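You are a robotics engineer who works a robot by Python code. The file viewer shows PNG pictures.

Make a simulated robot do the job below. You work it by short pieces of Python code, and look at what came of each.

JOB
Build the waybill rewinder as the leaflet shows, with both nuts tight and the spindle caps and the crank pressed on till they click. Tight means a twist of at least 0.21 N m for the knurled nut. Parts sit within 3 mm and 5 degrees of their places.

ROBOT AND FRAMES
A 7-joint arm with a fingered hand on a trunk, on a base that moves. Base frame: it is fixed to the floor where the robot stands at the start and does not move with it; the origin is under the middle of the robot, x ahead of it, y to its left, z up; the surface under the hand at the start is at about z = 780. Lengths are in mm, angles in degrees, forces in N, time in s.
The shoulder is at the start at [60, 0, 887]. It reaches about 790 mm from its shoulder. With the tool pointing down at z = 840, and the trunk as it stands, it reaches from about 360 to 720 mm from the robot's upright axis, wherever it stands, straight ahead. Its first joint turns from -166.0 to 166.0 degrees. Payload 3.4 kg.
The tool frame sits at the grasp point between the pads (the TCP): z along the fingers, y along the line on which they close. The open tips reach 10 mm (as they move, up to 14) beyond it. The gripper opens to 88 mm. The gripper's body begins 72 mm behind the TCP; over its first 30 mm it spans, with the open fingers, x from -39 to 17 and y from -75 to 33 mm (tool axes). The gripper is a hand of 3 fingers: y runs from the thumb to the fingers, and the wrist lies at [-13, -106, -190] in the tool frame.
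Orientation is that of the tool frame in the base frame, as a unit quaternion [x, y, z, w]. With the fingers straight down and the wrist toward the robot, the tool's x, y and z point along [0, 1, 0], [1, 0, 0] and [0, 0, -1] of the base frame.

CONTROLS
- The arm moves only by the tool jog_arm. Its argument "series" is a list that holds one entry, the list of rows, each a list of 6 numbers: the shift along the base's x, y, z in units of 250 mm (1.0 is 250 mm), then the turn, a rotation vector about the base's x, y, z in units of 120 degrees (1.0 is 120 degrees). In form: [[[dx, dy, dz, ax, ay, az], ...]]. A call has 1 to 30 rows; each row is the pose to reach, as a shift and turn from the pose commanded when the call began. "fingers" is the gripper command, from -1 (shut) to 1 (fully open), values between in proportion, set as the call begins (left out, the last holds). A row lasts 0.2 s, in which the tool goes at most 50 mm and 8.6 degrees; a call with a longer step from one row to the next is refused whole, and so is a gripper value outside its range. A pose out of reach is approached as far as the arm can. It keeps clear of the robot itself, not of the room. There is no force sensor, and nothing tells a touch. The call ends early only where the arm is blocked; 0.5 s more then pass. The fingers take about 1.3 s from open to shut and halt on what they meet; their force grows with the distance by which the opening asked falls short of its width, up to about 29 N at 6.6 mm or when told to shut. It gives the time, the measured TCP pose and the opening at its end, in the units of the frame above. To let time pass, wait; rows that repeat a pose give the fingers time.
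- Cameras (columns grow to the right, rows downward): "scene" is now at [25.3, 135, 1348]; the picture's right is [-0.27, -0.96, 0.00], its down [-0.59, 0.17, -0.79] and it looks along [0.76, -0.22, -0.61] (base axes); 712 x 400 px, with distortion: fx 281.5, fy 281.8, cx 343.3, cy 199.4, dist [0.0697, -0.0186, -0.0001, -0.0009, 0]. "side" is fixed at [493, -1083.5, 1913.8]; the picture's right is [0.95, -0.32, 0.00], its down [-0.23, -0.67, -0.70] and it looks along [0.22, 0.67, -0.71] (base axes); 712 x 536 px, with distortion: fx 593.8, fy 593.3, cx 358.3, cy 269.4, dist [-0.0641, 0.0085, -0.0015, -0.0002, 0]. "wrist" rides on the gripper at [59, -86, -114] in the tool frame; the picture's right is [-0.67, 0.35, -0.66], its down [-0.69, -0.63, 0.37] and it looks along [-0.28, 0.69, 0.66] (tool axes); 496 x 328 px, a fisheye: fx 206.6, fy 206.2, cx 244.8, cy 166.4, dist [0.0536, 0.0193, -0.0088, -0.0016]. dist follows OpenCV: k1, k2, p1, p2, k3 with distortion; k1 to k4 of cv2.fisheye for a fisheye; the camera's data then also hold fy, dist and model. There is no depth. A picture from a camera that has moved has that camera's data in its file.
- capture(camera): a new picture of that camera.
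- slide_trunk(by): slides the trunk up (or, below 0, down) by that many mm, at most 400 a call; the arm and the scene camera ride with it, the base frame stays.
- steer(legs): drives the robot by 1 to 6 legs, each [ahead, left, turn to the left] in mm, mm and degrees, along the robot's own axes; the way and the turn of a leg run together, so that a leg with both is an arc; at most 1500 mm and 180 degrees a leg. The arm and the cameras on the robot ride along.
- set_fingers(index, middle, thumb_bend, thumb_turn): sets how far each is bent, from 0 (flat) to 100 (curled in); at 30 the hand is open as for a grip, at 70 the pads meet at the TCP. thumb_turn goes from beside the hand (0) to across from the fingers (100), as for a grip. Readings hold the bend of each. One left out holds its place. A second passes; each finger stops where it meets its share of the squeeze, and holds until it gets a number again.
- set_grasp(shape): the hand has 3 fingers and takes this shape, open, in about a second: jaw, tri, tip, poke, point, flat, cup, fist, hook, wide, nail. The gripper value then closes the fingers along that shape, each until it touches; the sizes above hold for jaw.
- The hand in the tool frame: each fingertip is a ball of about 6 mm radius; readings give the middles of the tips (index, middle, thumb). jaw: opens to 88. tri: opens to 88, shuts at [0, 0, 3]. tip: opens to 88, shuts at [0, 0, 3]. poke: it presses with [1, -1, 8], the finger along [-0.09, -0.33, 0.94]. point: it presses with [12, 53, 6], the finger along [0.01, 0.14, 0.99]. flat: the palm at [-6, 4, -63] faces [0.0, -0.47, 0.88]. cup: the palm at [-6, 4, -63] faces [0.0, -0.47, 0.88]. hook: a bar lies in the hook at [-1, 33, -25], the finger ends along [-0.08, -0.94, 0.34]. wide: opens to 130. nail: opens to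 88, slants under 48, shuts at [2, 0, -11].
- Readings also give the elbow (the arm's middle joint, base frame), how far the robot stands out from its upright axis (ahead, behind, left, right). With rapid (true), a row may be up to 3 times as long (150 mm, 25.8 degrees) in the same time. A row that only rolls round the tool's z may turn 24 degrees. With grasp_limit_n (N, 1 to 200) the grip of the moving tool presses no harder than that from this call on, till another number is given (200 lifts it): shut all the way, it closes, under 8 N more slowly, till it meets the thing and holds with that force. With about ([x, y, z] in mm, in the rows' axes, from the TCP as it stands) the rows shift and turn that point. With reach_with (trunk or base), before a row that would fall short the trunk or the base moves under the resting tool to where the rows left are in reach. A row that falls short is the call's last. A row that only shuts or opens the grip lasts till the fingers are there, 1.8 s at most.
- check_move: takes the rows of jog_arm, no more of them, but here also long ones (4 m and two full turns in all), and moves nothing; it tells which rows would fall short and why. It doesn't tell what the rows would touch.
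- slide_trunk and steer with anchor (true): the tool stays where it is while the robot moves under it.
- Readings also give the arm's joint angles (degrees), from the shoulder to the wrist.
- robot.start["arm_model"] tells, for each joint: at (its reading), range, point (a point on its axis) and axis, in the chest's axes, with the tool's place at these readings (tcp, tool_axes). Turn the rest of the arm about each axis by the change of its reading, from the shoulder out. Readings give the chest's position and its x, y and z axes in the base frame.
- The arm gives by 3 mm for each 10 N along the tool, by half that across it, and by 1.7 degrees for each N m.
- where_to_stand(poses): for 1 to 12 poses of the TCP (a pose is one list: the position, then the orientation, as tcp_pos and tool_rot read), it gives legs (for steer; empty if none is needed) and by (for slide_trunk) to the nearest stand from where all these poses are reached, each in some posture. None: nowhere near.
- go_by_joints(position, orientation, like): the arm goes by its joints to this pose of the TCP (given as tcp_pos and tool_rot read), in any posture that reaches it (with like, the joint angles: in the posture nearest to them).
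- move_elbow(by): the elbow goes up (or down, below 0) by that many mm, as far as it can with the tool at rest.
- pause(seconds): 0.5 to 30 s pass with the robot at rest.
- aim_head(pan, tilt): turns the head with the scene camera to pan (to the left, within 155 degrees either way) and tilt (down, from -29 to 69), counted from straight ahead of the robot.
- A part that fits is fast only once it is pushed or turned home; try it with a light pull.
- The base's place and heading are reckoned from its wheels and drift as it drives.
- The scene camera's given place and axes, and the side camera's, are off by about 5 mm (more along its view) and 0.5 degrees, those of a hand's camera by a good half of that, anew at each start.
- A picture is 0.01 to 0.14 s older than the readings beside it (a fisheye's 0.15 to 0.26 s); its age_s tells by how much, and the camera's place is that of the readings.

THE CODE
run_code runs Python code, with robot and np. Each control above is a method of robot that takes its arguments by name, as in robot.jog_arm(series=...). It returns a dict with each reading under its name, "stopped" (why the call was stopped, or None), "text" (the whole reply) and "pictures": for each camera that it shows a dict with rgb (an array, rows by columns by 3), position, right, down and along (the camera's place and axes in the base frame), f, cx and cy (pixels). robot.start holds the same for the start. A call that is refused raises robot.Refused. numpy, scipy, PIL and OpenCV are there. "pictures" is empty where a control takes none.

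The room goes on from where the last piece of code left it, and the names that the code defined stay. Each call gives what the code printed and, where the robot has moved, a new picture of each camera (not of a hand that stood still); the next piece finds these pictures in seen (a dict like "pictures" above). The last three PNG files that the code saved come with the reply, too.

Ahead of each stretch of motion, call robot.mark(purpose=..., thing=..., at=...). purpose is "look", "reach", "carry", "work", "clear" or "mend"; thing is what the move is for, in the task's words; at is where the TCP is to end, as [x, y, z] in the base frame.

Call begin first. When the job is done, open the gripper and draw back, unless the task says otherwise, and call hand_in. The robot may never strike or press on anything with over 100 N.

Request:
begin()

```text
The code runs in /workdir/runs/start0.
t: 0.0
tcp_pos: [396.3, 243.8, 1162.9]
tool_rot: [0.707, 0.707, -0.001, 0.001]
finger_gap: 87.4
shape: jaw
bend: [30.0, 30.0, 30.0, 97.0]
fingertips: [[5.2, 49.4, 1.3], [-9.1, 50.2, 3.2], [0.0, -49.2, 1.1]]
joint angles: [-42.2, 19.0, 5.7, 29.5, -28.8, 102.6, 33.4]
elbow: [143.7, 83.2, 1125.2]
trunk travel left (down, up): [-360.0, 230.0]
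robot x, y, heading: [-1.1, -2.0, 0.2]
stands out: [460.0, 245.0, 322.0, 236.0]
chest position: [0.3, -0.1, 887.1]
chest axes: [[1.0, 0.0, 0.0005], [0.0, 1.0, -0.0009], [-0.0005, 0.0009, 1.0]]
head pan, tilt: [-15.7, 37.7]
at 0 s; pictures: scene, wrist, side
```

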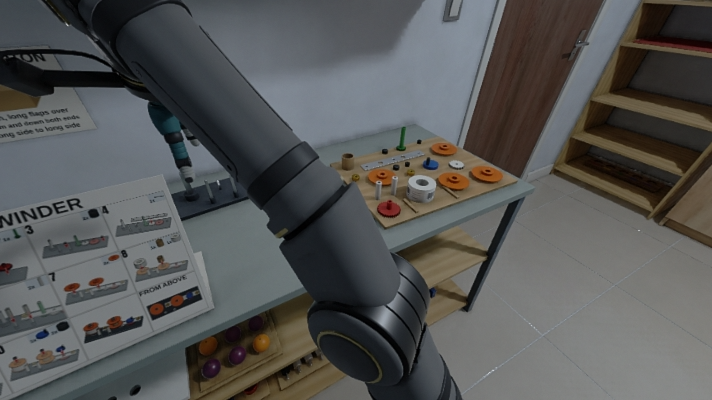

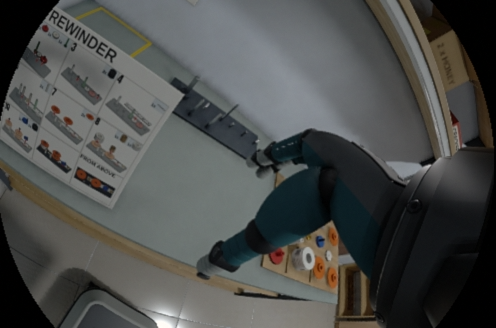

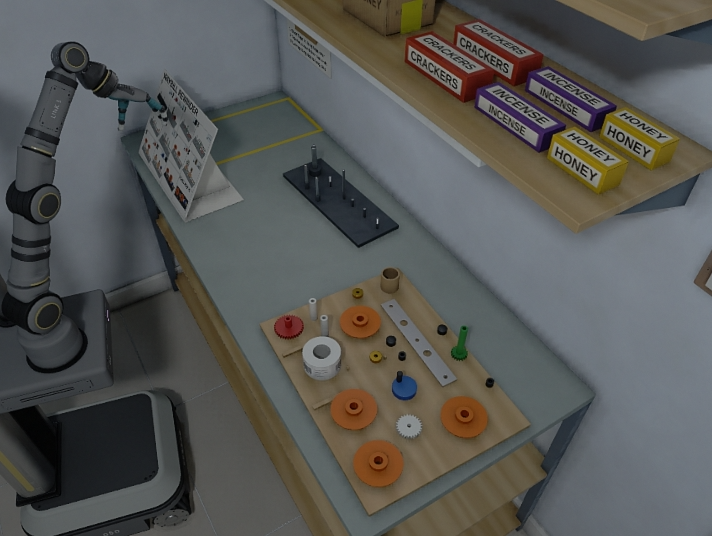

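```python
import os, json
from PIL import Image
import cv2
print(robot.start.keys())
for k,v in robot.start.items():
    if k!='pictures': print(k, v)
for k,v in robot.start['pictures'].items():
    print(k, {a:(b if a!='rgb' else b.shape) for a,b in v.items()})
def save(img, name, crop=None, s=3):
    if crop: 
        x0,y0,x1,y1=crop; img=img[y0:y1,x0:x1]
    im=cv2.resize(img,None,fx=s,fy=s,interpolation=cv2.INTER_CUBIC)
    Image.fromarray(im).save(name)
P=robot.start['pictures']
save(P['scene']['rgb'],'a.png',(0,160,240,400),5)
save(P['side']['rgb'],'b.png',(250,250,550,520),4)
save(P['wrist']['rgb'],'c.png',(0,0,280,220),5)
print(os.getcwd(), os.listdir('.'))
```

```text
dict_keys(['stopped', 'text', 't', 'tcp_pos', 'tool_rot', 'finger_gap', 'shape', 'bend', 'fingertips', 'joint angles', 'elbow', 'trunk travel left (down, up)', 'robot x, y, heading', 'stands out', 'chest position', 'chest axes', 'head pan, tilt', 'pictures', 'arm_model'])
stopped None
text t: 0.0
tcp_pos: [396.3, 243.8, 1162.9]
tool_rot: [0.707, 0.707, -0.001, 0.001]
finger_gap: 87.4
shape: jaw
bend: [30.0, 30.0, 30.0, 97.0]
fingertips: [[5.2, 49.4, 1.3], [-9.1, 50.2, 3.2], [0.0, -49.2, 1.1]]
joint angles: [-42.2, 19.0, 5.7, 29.5, -28.8, 102.6, 33.4]
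elbow: [143.7, 83.2, 1125.2]
trunk travel left (down, up): [-360.0, 230.0]
robot x, y, heading: [-1.1, -2.0, 0.2]
stands out: [460.0, 245.0, 322.0, 236.0]
chest position: [0.3, -0.1, 887.1]
chest axes: [[1.0, 0.0, 0.0005], [0.0, 1.0, -0.0009], [-0.0005, 0.0009, 1.0]]
head pan, tilt: [-15.7, 37.7]
t 0.0
tcp_pos [396.3, 243.8, 1162.9]
tool_rot [0.707, 0.707, -0.001, 0.001]
finger_gap 87.4
shape jaw
bend [30.0, 30.0, 30.0, 97.0]
fingertips [[5.2, 49.4, 1.3], [-9.1, 50.2, 3.2], [0.0, -49.2, 1.1]]
joint angles [-42.2, 19.0, 5.7, 29.5, -28.8, 102.6, 33.4]
elbow [143.7, 83.2, 1125.2]
trunk travel left (down, up) [-360.0, 230.0]
robot x, y, heading [-1.1, -2.0, 0.2]
stands out [460.0, 245.0, 322.0, 236.0]
chest position [0.3, -0.1, 887.1]
chest axes [[1.0, 0.0, 0.0005], [0.0, 1.0, -0.0009], [-0.0005, 0.0009, 1.0]]
head pan, tilt [-15.7, 37.7]
arm_model {'at': [-42.25, 18.96, 5.67, 29.48, -28.78, 102.57, 33.43], 'range': [[-164.0, 164.0], [-84.0, 118.0], [-147.0, 147.0], [2.0, 147.0], [-164.0, 164.0], [-115.0, 115.0], [-172.0, 172.0]], 'point': [[60.3, -0.7, -153.2], [60.4, -0.8, 0.3], [79.2, 16.2, 74.2], [144.7, 80.0, 235.5], [181.7, 116.0, 327.1], [291.5, 229.4, 467.5], [333.6, 229.5, 411.6]], 'axis': [[-0.0005, 0.0009, -1.0], [-0.6723, 0.7402, 0.001], [0.241, 0.2176, 0.9458], [-0.7382, 0.6738, 0.0331], [0.5199, 0.537, 0.6644], [-0.44, 0.8349, -0.3305], [0.6015, 0.0008, -0.7989]], 'slides': [False, False, False, False, False, False, False], 'tcp': [397.3, 242.3, 277.6], 'tool_axes': [[0.0, 1.0, 0.001], [1.0, 0.0, -0.0004], [-0.0004, 0.001, -1.0]]}
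scene {'position': array([  25.3,  135. , 1348. ]), 'right': array([-2.714e-01, -9.625e-01,  8.000e-04]), 'down': array([-0.5888,  0.1653, -0.7912]), 'along': array([ 0.7614, -0.2152, -0.6115]), 'f': 281.5, 'cx': 343.3, 'cy': 199.4, 'fy': 281.8, 'dist': array([ 0.0697, -0.0186, -0.0001, -0.0009,  0.    ]), 'model': 'radial', 'age_s': 0.04, 'rgb': (400, 712, 3)}
wrist {'position': array([ 310.7,  302.4, 1277.6]), 'right': array([ 0.3496, -0.6688,  0.6561]), 'down': array([-0.6297, -0.6862, -0.364 ]), 'along': array([ 0.6937, -0.2858, -0.6611]), 'f': 206.6, 'cx': 244.8, 'cy': 166.4, 'fy': 206.2, 'dist': array([ 0.0536,  0.0193, -0.0088, -0.0016]), 'model': 'fisheye', 'age_s': 0.161, 'rgb': (328, 496, 3)}
side {'position': array([  493. , -1083.5,  1913.8]), 'right': array([ 0.9482, -0.3177,  0.    ]), 'down': array([-0.2261, -0.6749, -0.7025]), 'along': array([ 0.2231,  0.6661, -0.7117]), 'f': 593.8, 'cx': 358.3, 'cy': 269.4, 'fy': 593.3, 'dist': array([-0.0641,  0.0085, -0.0015, -0.0002,  0.    ]), 'model': 'radial', 'age_s': 0.081, 'rgb': (536, 712, 3)}
/workdir/runs/start0 ['now.json', '.link', '.new', 'a.png', '.mark', 'c.png', '.shown', 'printed.txt', 'pics', 'b.png']
at 0 s; pictures: a.png, b.png, c.png
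```

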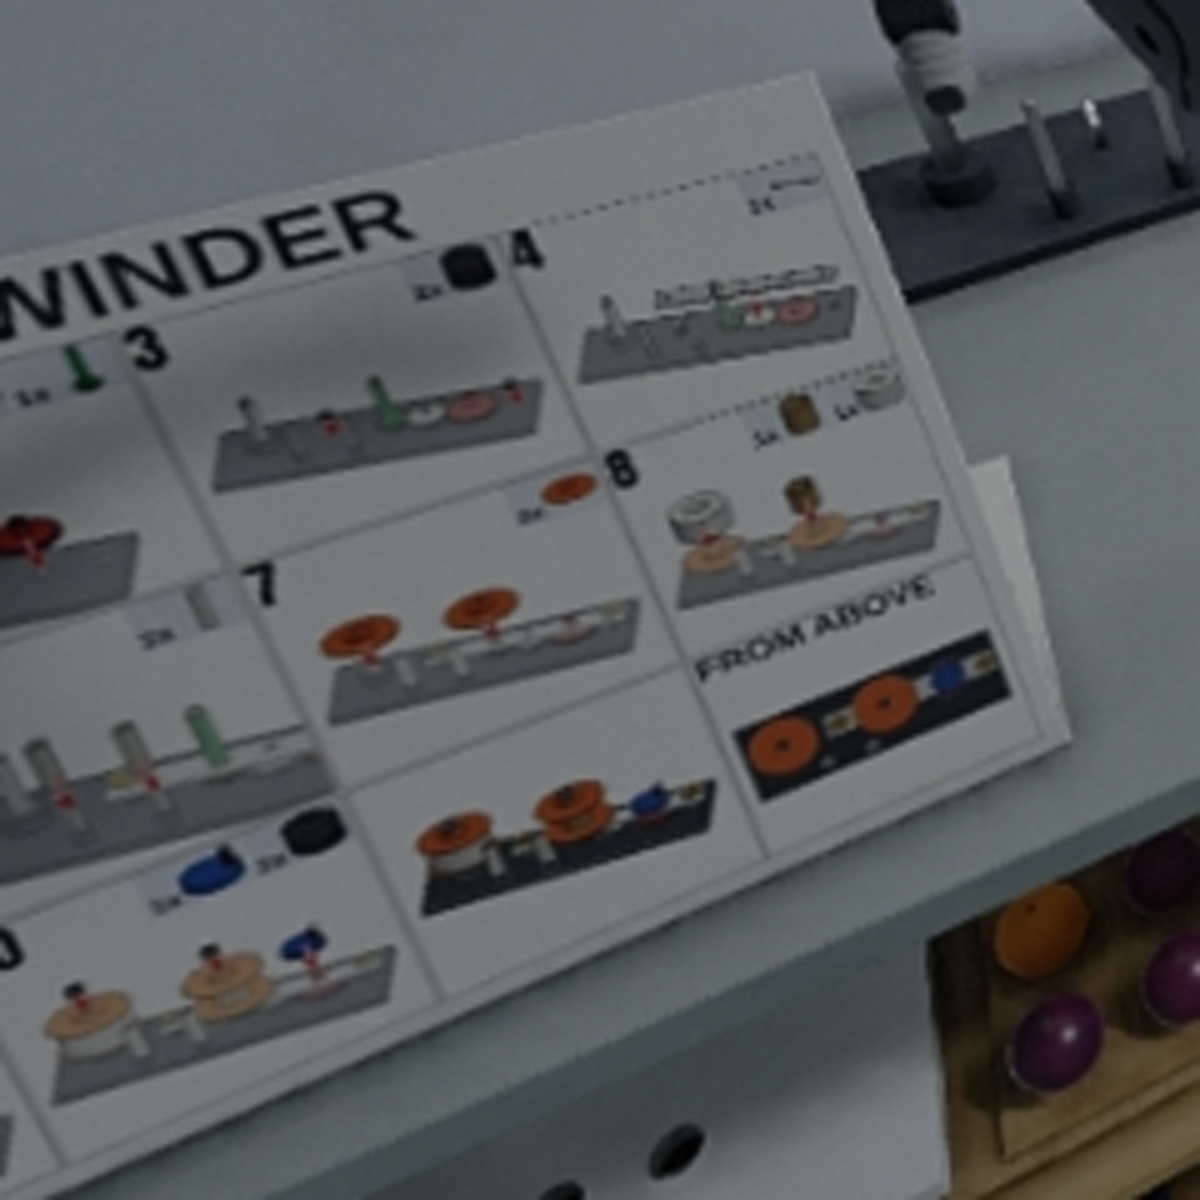

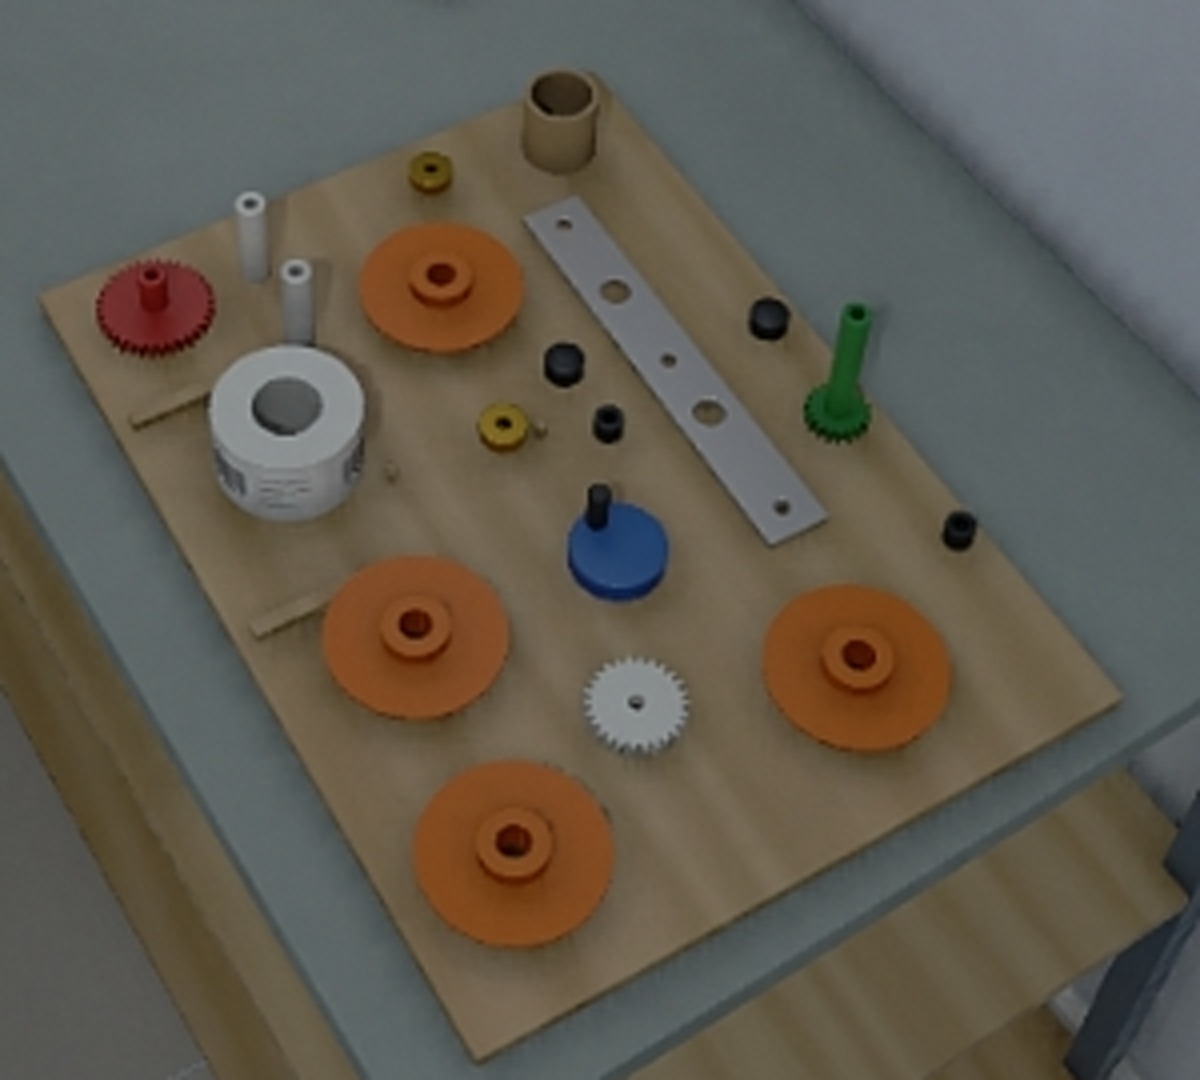

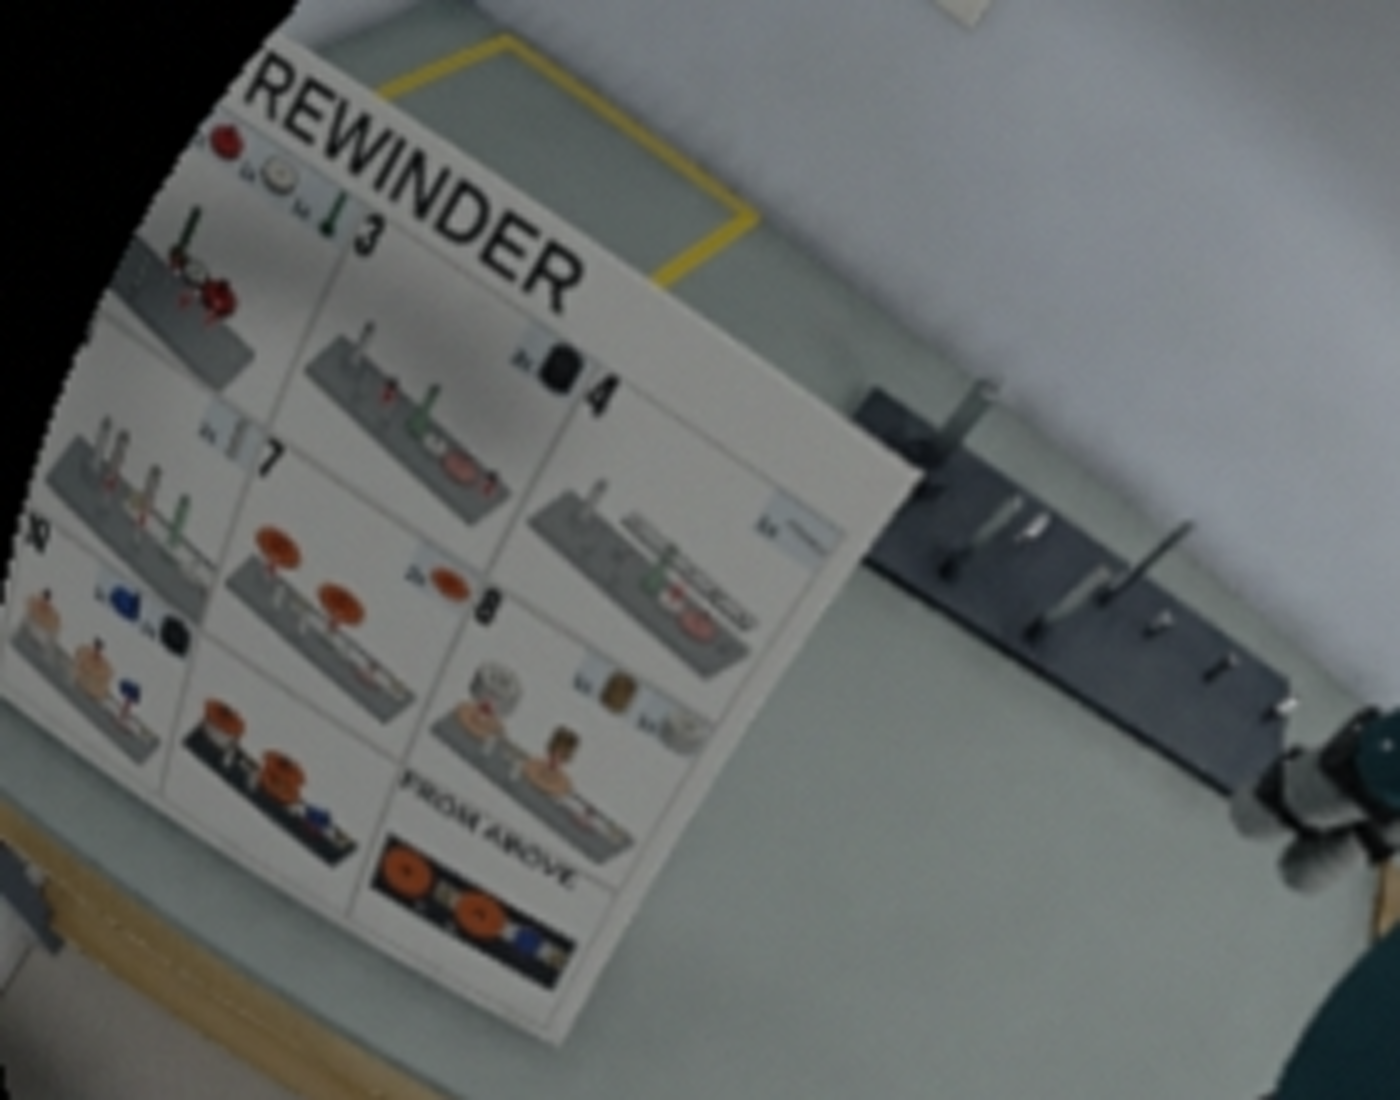

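```python
from scipy.spatial.transform import Rotation as Rot
def K(c): return np.array([[c['f'],0,c['cx']],[0,c['fy'],c['cy']],[0,0,1.]])
def camR(c):
    M=np.array([c['right'],c['down'],c['along']],float)
    U,S,Vt=np.linalg.svd(M); return U@Vt
def ray(c,uv):
    p=np.array(uv,float).reshape(-1,1,2)
    if c['model']=='fisheye':
        q=(p[:,0]-[c['cx'],c['cy']])/[c['f'],c['fy']]
        rd=np.linalg.norm(q,axis=1); th=rd.copy(); k=c['dist']
        for _ in range(20):
            f=th*(1+k[0]*th**2+k[1]*th**4+k[2]*th**6+k[3]*th**8)-rd
            df=1+3*k[0]*th**2+5*k[1]*th**4+7*k[2]*th**6+9*k[3]*th**8
            th=th-f/df
        d=np.c_[q/np.maximum(rd,1e-9)[:,None]*np.sin(th)[:,None],np.cos(th)]
    else:
        q=cv2.undistortPointsIter(p,K(c),np.array(c['dist'],float),None,None,(3,50,1e-9))[:,0]
        d=np.c_[q,np.ones(len(q))]
    d=d@camR(c); d/=np.linalg.norm(d,axis=1)[:,None]
    return d[0] if np.ndim(uv)==1 else d
def proj(c,X):
    X=np.array(X,float); one=X.ndim==1; X=X.reshape(-1,3)
    q=(X-c['position'])@camR(c).T
    if c['model']=='fisheye':
        r=np.hypot(q[:,0],q[:,1]); th=np.arctan2(r,q[:,2]); k=c['dist']
        rd=th*(1+k[0]*th**2+k[1]*th**4+k[2]*th**6+k[3]*th**8)
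        uv=q[:,:2]/np.maximum(r,1e-9)[:,None]*rd[:,None]*[c['f'],c['fy']]+[c['cx'],c['cy']]
    else:
        uv=cv2.projectPoints(q.reshape(-1,1,3),np.zeros(3),np.zeros(3),K(c),np.array(c['dist'],float))[0][:,0]
    return uv[0] if one else uv
def onz(c,uv,z):
    d=ray(c,uv); p=np.array(c['position'],float)
    if d.ndim==1: return p+d*(z-p[2])/d[2]
    return p+d*((z-p[2])/d[:,2])[:,None]
def tri(obs):
    A=np.zeros((3,3)); b=np.zeros(3)
    for c,uv in obs:
        d=ray(c,uv); M=np.eye(3)-np.outer(d,d); A+=M; b+=M@c['position']
    X=np.linalg.solve(A,b)
    return X,[np.round(proj(c,X)-uv,1) for c,uv in obs]
np.set_printoptions(precision=1,suppress=True)
S0=P['side']; C0=P['scene']; W0=P['wrist']
for n,uv in dict(plateA=(283,175),plateB=(360,245),plateC=(398,227),boardA=(260,324),boardB=(370,514),boardC=(530,425),boardD=(399,268),leafA=(187,221),leafB=(243,201),tabC=(595,395),tabA=(121,138)).items():
    print(n,onz(S0,uv,780))
print(tri([(S0,(218,130)),(C0,(162,174))]))
print(tri([(S0,(187,221)),(C0,(214,308))]))
robot.mark(purpose='look',thing='leaflet',at=[396,244,1163])
r=robot.aim_head(pan=32,tilt=42)
print(r['text'])
c=robot.capture(camera='scene')
print(c.keys())
```

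```text
plateA [755.2 455.4 780. ]
plateB [883.5  67.1 780. ]
plateC [1011.9  104.4  780. ]
boardA [ 558.6 -125.   780. ]
boardB [ 659.6 -657.2  780. ]
boardC [1048.9 -585.9  780. ]
boardD [954.  -52.2 780. ]
leafA [435.2 326.4 780. ]
leafB [609.2 365.6 780. ]
tabC [1226.1 -567.6  780. ]
tabA [268.2 850.7 780. ]
(array([ 573.6,  344.2, 1047.1]), [array([-0. ,  0.6]), array([-0.7, -0.7])])
(array([433.7, 308.3, 791. ]), [array([-0.5,  1.1]), array([-1.1, -1.2])])
t: 1.6
tcp_pos: [396.1, 243.8, 1163.1]
tool_rot: [0.707, 0.707, 0.0, 0.001]
finger_gap: 87.4
shape: jaw
bend: [30.0, 30.0, 30.0, 97.0]
fingertips: [[5.2, 49.4, 1.3], [-9.1, 50.2, 3.2], [0.0, -49.2, 1.1]]
joint angles: [-42.3, 19.0, 5.7, 29.3, -28.9, 102.7, 33.4]
elbow: [143.7, 83.2, 1125.2]
trunk travel left (down, up): [-360.0, 230.0]
robot x, y, heading: [-1.1, -2.0, 0.2]
stands out: [460.0, 245.0, 322.0, 236.0]
chest position: [0.3, 0.0, 887.1]
chest axes: [[1.0, 0.0, 0.0005], [0.0, 1.0, -0.001], [-0.0005, 0.001, 1.0]]
head pan, tilt: [31.9, 42.0]
dict_keys(['stopped', 'text', 'taken', 'pictures'])
at 2 s; pictures: scene, wrist, side
```

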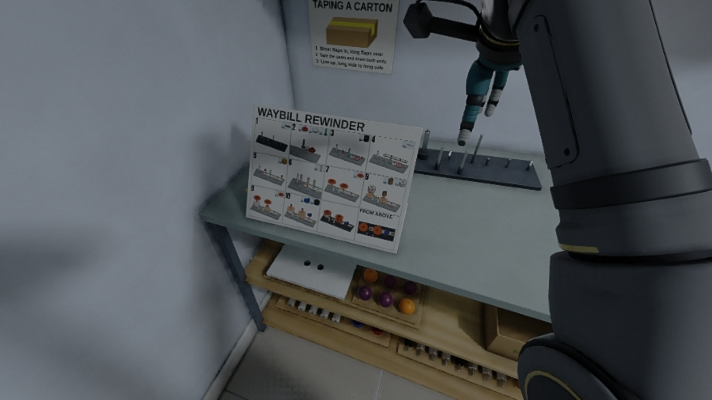

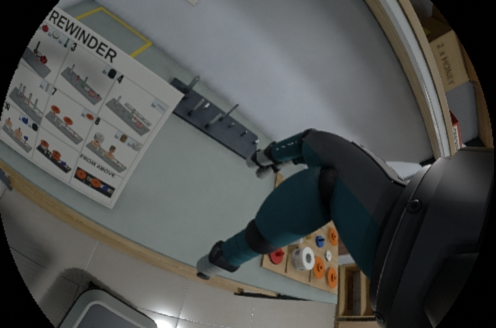

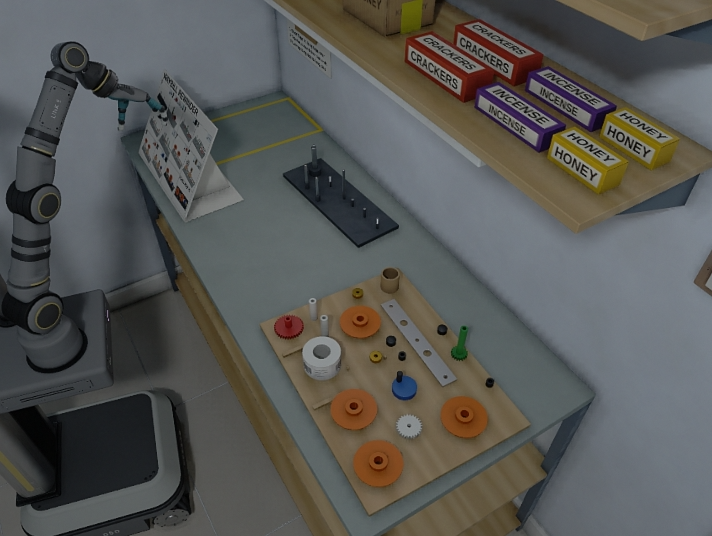

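```python
def cap(name,n=1):
    cs=[robot.capture(camera=name)['pictures'][name] for _ in range(n)]
    c=dict(cs[-1]); c['rgb']=np.clip(np.mean([x['rgb'].astype(float) for x in cs],0)+.5,0,255).astype(np.uint8)
    return c
def bright(img,g=1.6): return np.clip(img.astype(float)*g,0,255).astype(np.uint8)
C1=cap('scene',6)
def savel(img,name,crop=None,s=3,g=1.0):
    if crop: 
        x0,y0,x1,y1=crop; img=img[y0:y1,x0:x1]
    im=cv2.resize(bright(img,g),None,fx=s,fy=s,interpolation=cv2.INTER_LANCZOS4)
    Image.fromarray(im).save(name)
savel(C1['rgb'],'a.png',(240,100,430,260),8,1.7)
S1=cap('side',6)
savel(S1['rgb'],'b.png',(270,135,410,255),9,1.7)
savel(C1['rgb'],'c.png',(405,115,555,205),9,1.7)
```

```text
at 2 s; pictures: a.png, b.png, c.png
```

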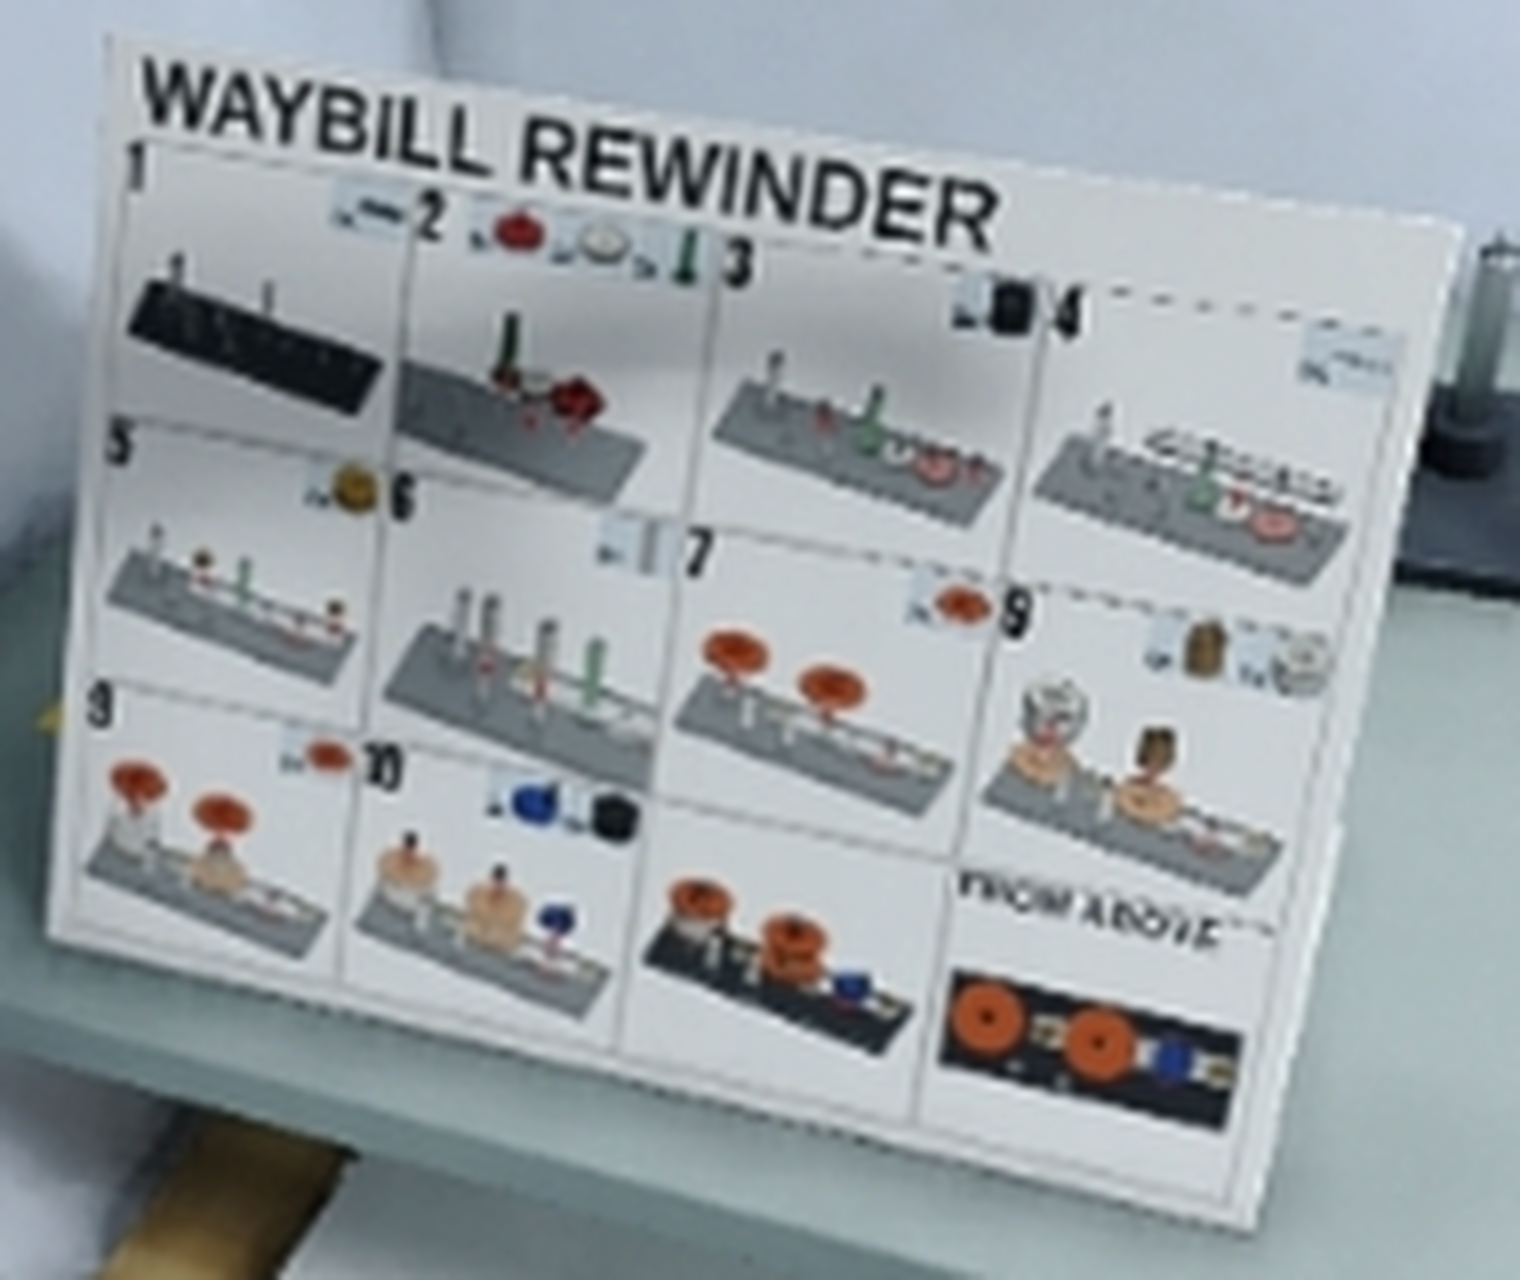

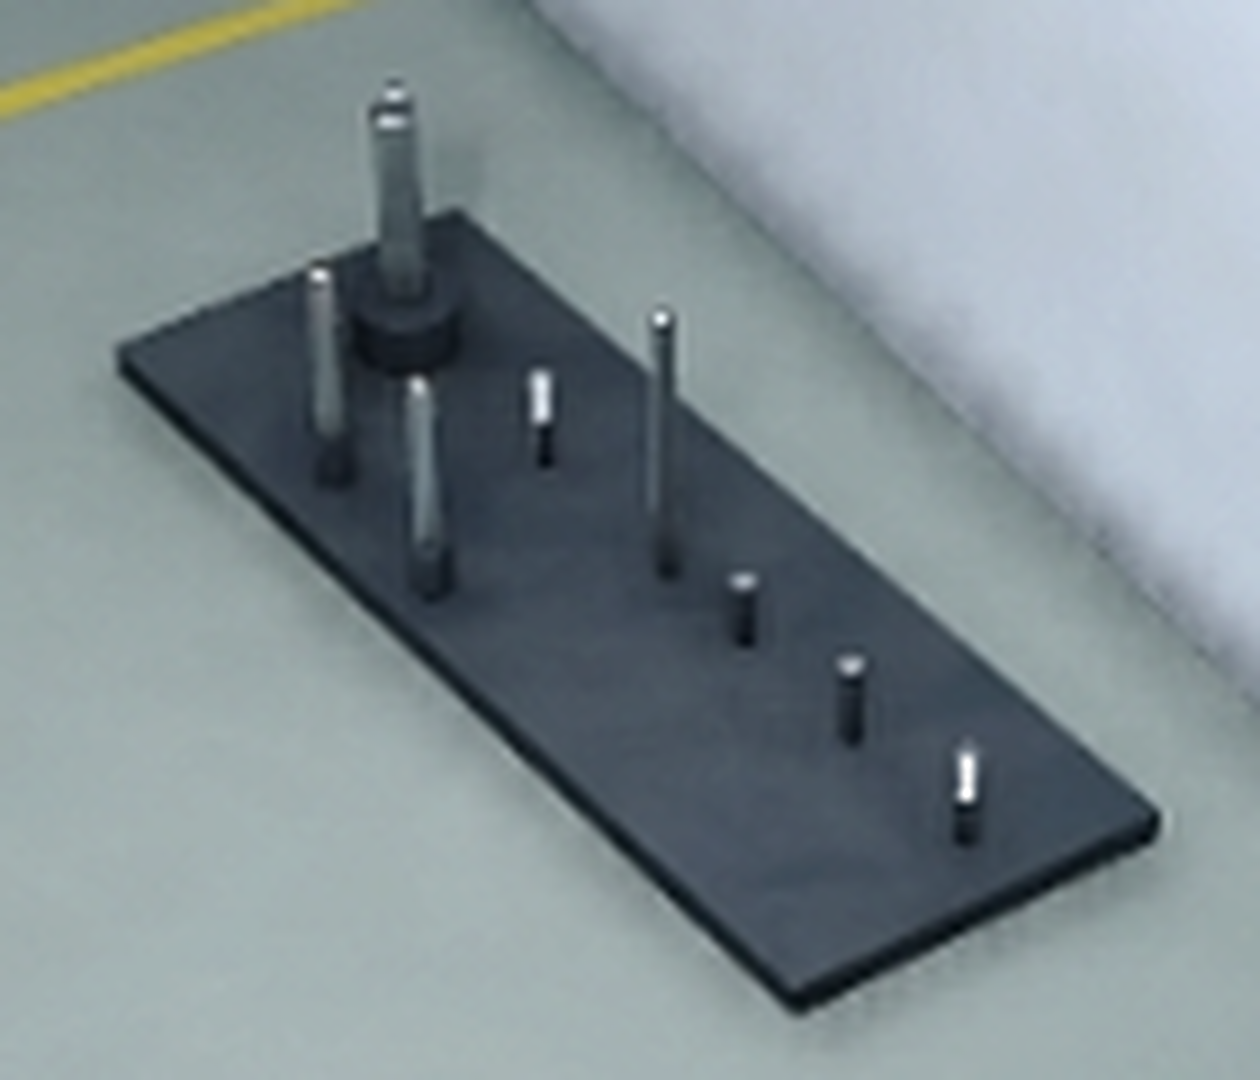

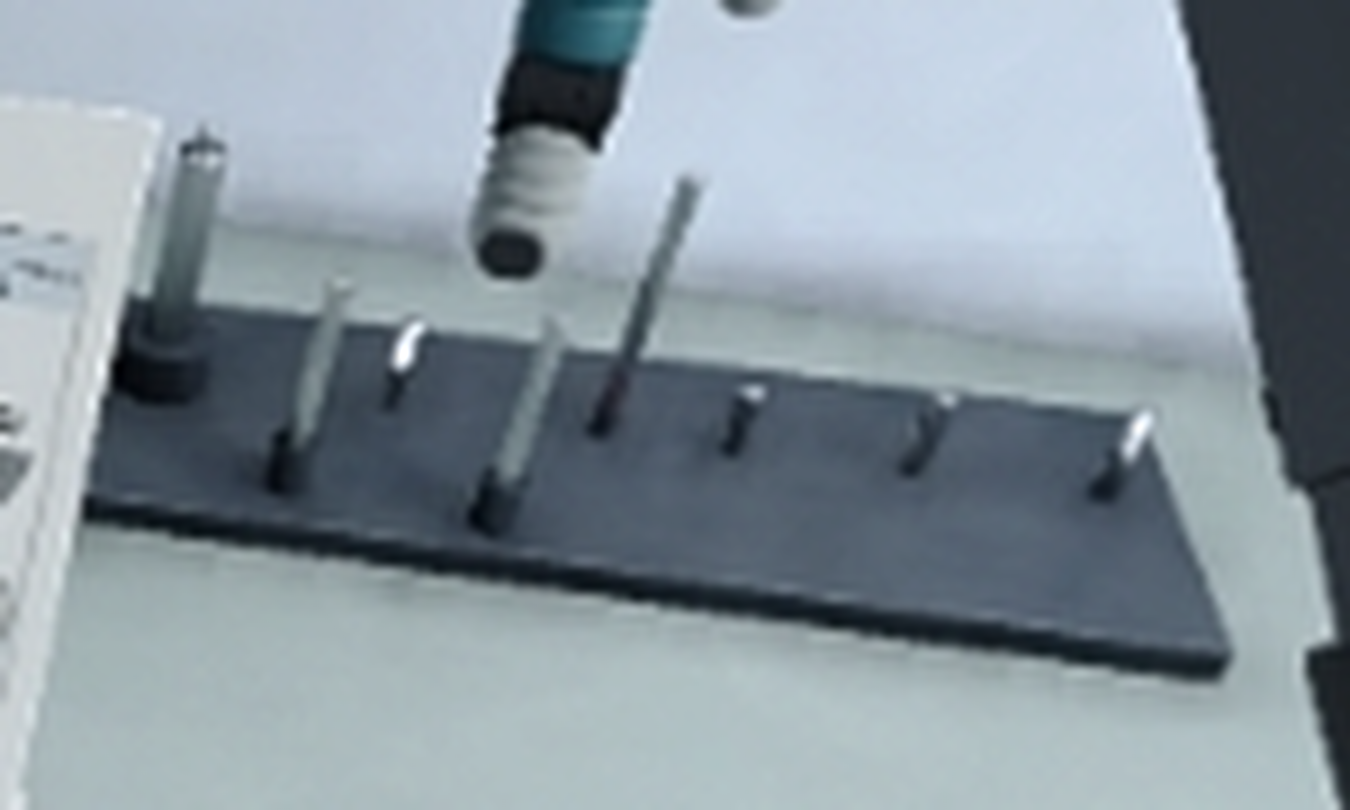

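```python
def s1(x,y): return (270+(x+.5)/9-.5,135+(y+.5)/9-.5)
def c1(x,y): return (405+(x+.5)/9-.5,115+(y+.5)/9-.5)
pts={'supplyTop':((393,92),(203,135)),'rollerA_top':((320,273),(340,288)),'rollerB_top':((418,383),(551,322)),'studL_top':((541,375),(413,326)),
'longTop':((660,317),(690,181)),'idlerTop':((743,581),(753,392)),'redTop':((851,664),(946,401)),'studR_top':((967,752),(1143,416)),
'studR_base':((966,835),(1104,490)),'red_base':((851,735),(912,468)),'idler_base':((743,638),(734,448)),'long_base':((666,570),(600,428)),'studL_base':((545,460),(390,402)),
'rA_base':((335,472),(282,484)),'rB_base':((431,585),(490,520)),'cornerB':((797,990),(1228,652)),'cornerC':((1162,815),(1148,415))}
for k,(a,b) in pts.items():
    print(k,*tri([(S1,s1(*a)),(C1,c1(*b))]))
for uv in [(121,138),(200,273),(290,428),(350,532),(595,395),(281,90),(440,250)]:
    print(uv,onz(S1,uv,780))
print('shelf',[onz(S1,(579,229),z) for z in (1200,1300,1400)],[onz(S1,(712,168),z) for z in (1200,1300,1400)])
savel(C0['rgb'],'a.png',(320,110,540,240),7,1.5)
savel(S1['rgb'],'b.png',(0,260,260,536),4,1.5)
savel(S1['rgb'],'c.png',(265,260,505,495),6,1.5)
```

```text
supplyTop [849.6 411.1 901.6] [array([ 0. , -0.1]), array([0. , 0.1])]
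rollerA_top [805.3 343.8 883.5] [array([ 0. , -0.2]), array([0. , 0.2])]
rollerB_top [820.7 278.6 882.2] [array([ 0.1, -0.5]), array([0.1, 0.5])]
studL_top [874.7 327.9 836.8] [array([ 0. , -0.2]), array([0. , 0.2])]
longTop [896.3 259.  903.5] [array([ 0.1, -0.4]), array([0.1, 0.4])]
idlerTop [909.7 215.9 825.9] [array([ 0.1, -0.5]), array([0.1, 0.5])]
redTop [927.2 158.9 831.4] [array([ 0.2, -0.6]), array([0.1, 0.6])]
studR_top [945.8 102.5 834.7] [array([ 0.1, -0.5]), array([0.1, 0.4])]
studR_base [946.2 101.4 802.7] [array([ 0.3, -0.8]), array([0.1, 0.8])]
red_base [927.6 159.  802.3] [array([ 0.2, -0.8]), array([0.1, 0.7])]
idler_base [909.  214.6 803. ] [array([ 0.1, -0.4]), array([0.1, 0.4])]
long_base [896.3 257.6 802.9] [array([ 0.2, -0.7]), array([0.1, 0.6])]
studL_base [875.  327.4 802.7] [array([ 0.1, -0.5]), array([0.1, 0.5])]
rA_base [805.7 344.8 801.6] [array([ 0.1, -0.4]), array([0.1, 0.4])]
rB_base [820.5 275.9 802.1] [array([ 0.2, -0.7]), array([0.1, 0.7])]
cornerB [875.2  55.7 798.1] [array([ 0.4, -1. ]), array([0.2, 1. ])]
cornerC [1009.5   93.7  800. ] [array([ 0.2, -0.9]), array([0.1, 0.8])]
(121, 138) [268.2 850.7 780. ]
(200, 273) [442.1  99.2 780. ]
(290, 428) [ 559.2 -427.4  780. ]
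(350, 532) [ 612.4 -677.9  780. ]
(595, 395) [1226.1 -567.6  780. ]
(281, 90) [874.7 994.2 780. ]
(440, 250) [1087.5  -22.7  780. ]
shelf [array([1132.3, -445.5, 1200. ]), array([1042.7, -534.9, 1300. ]), array([ 953.1, -624.2, 1400. ])] [array([1512.5, -368.7, 1200. ]), array([1369.7, -468.9, 1300. ]), array([1226.9, -569. , 1400. ])]
at 2 s; pictures: a.png, b.png, c.png
```

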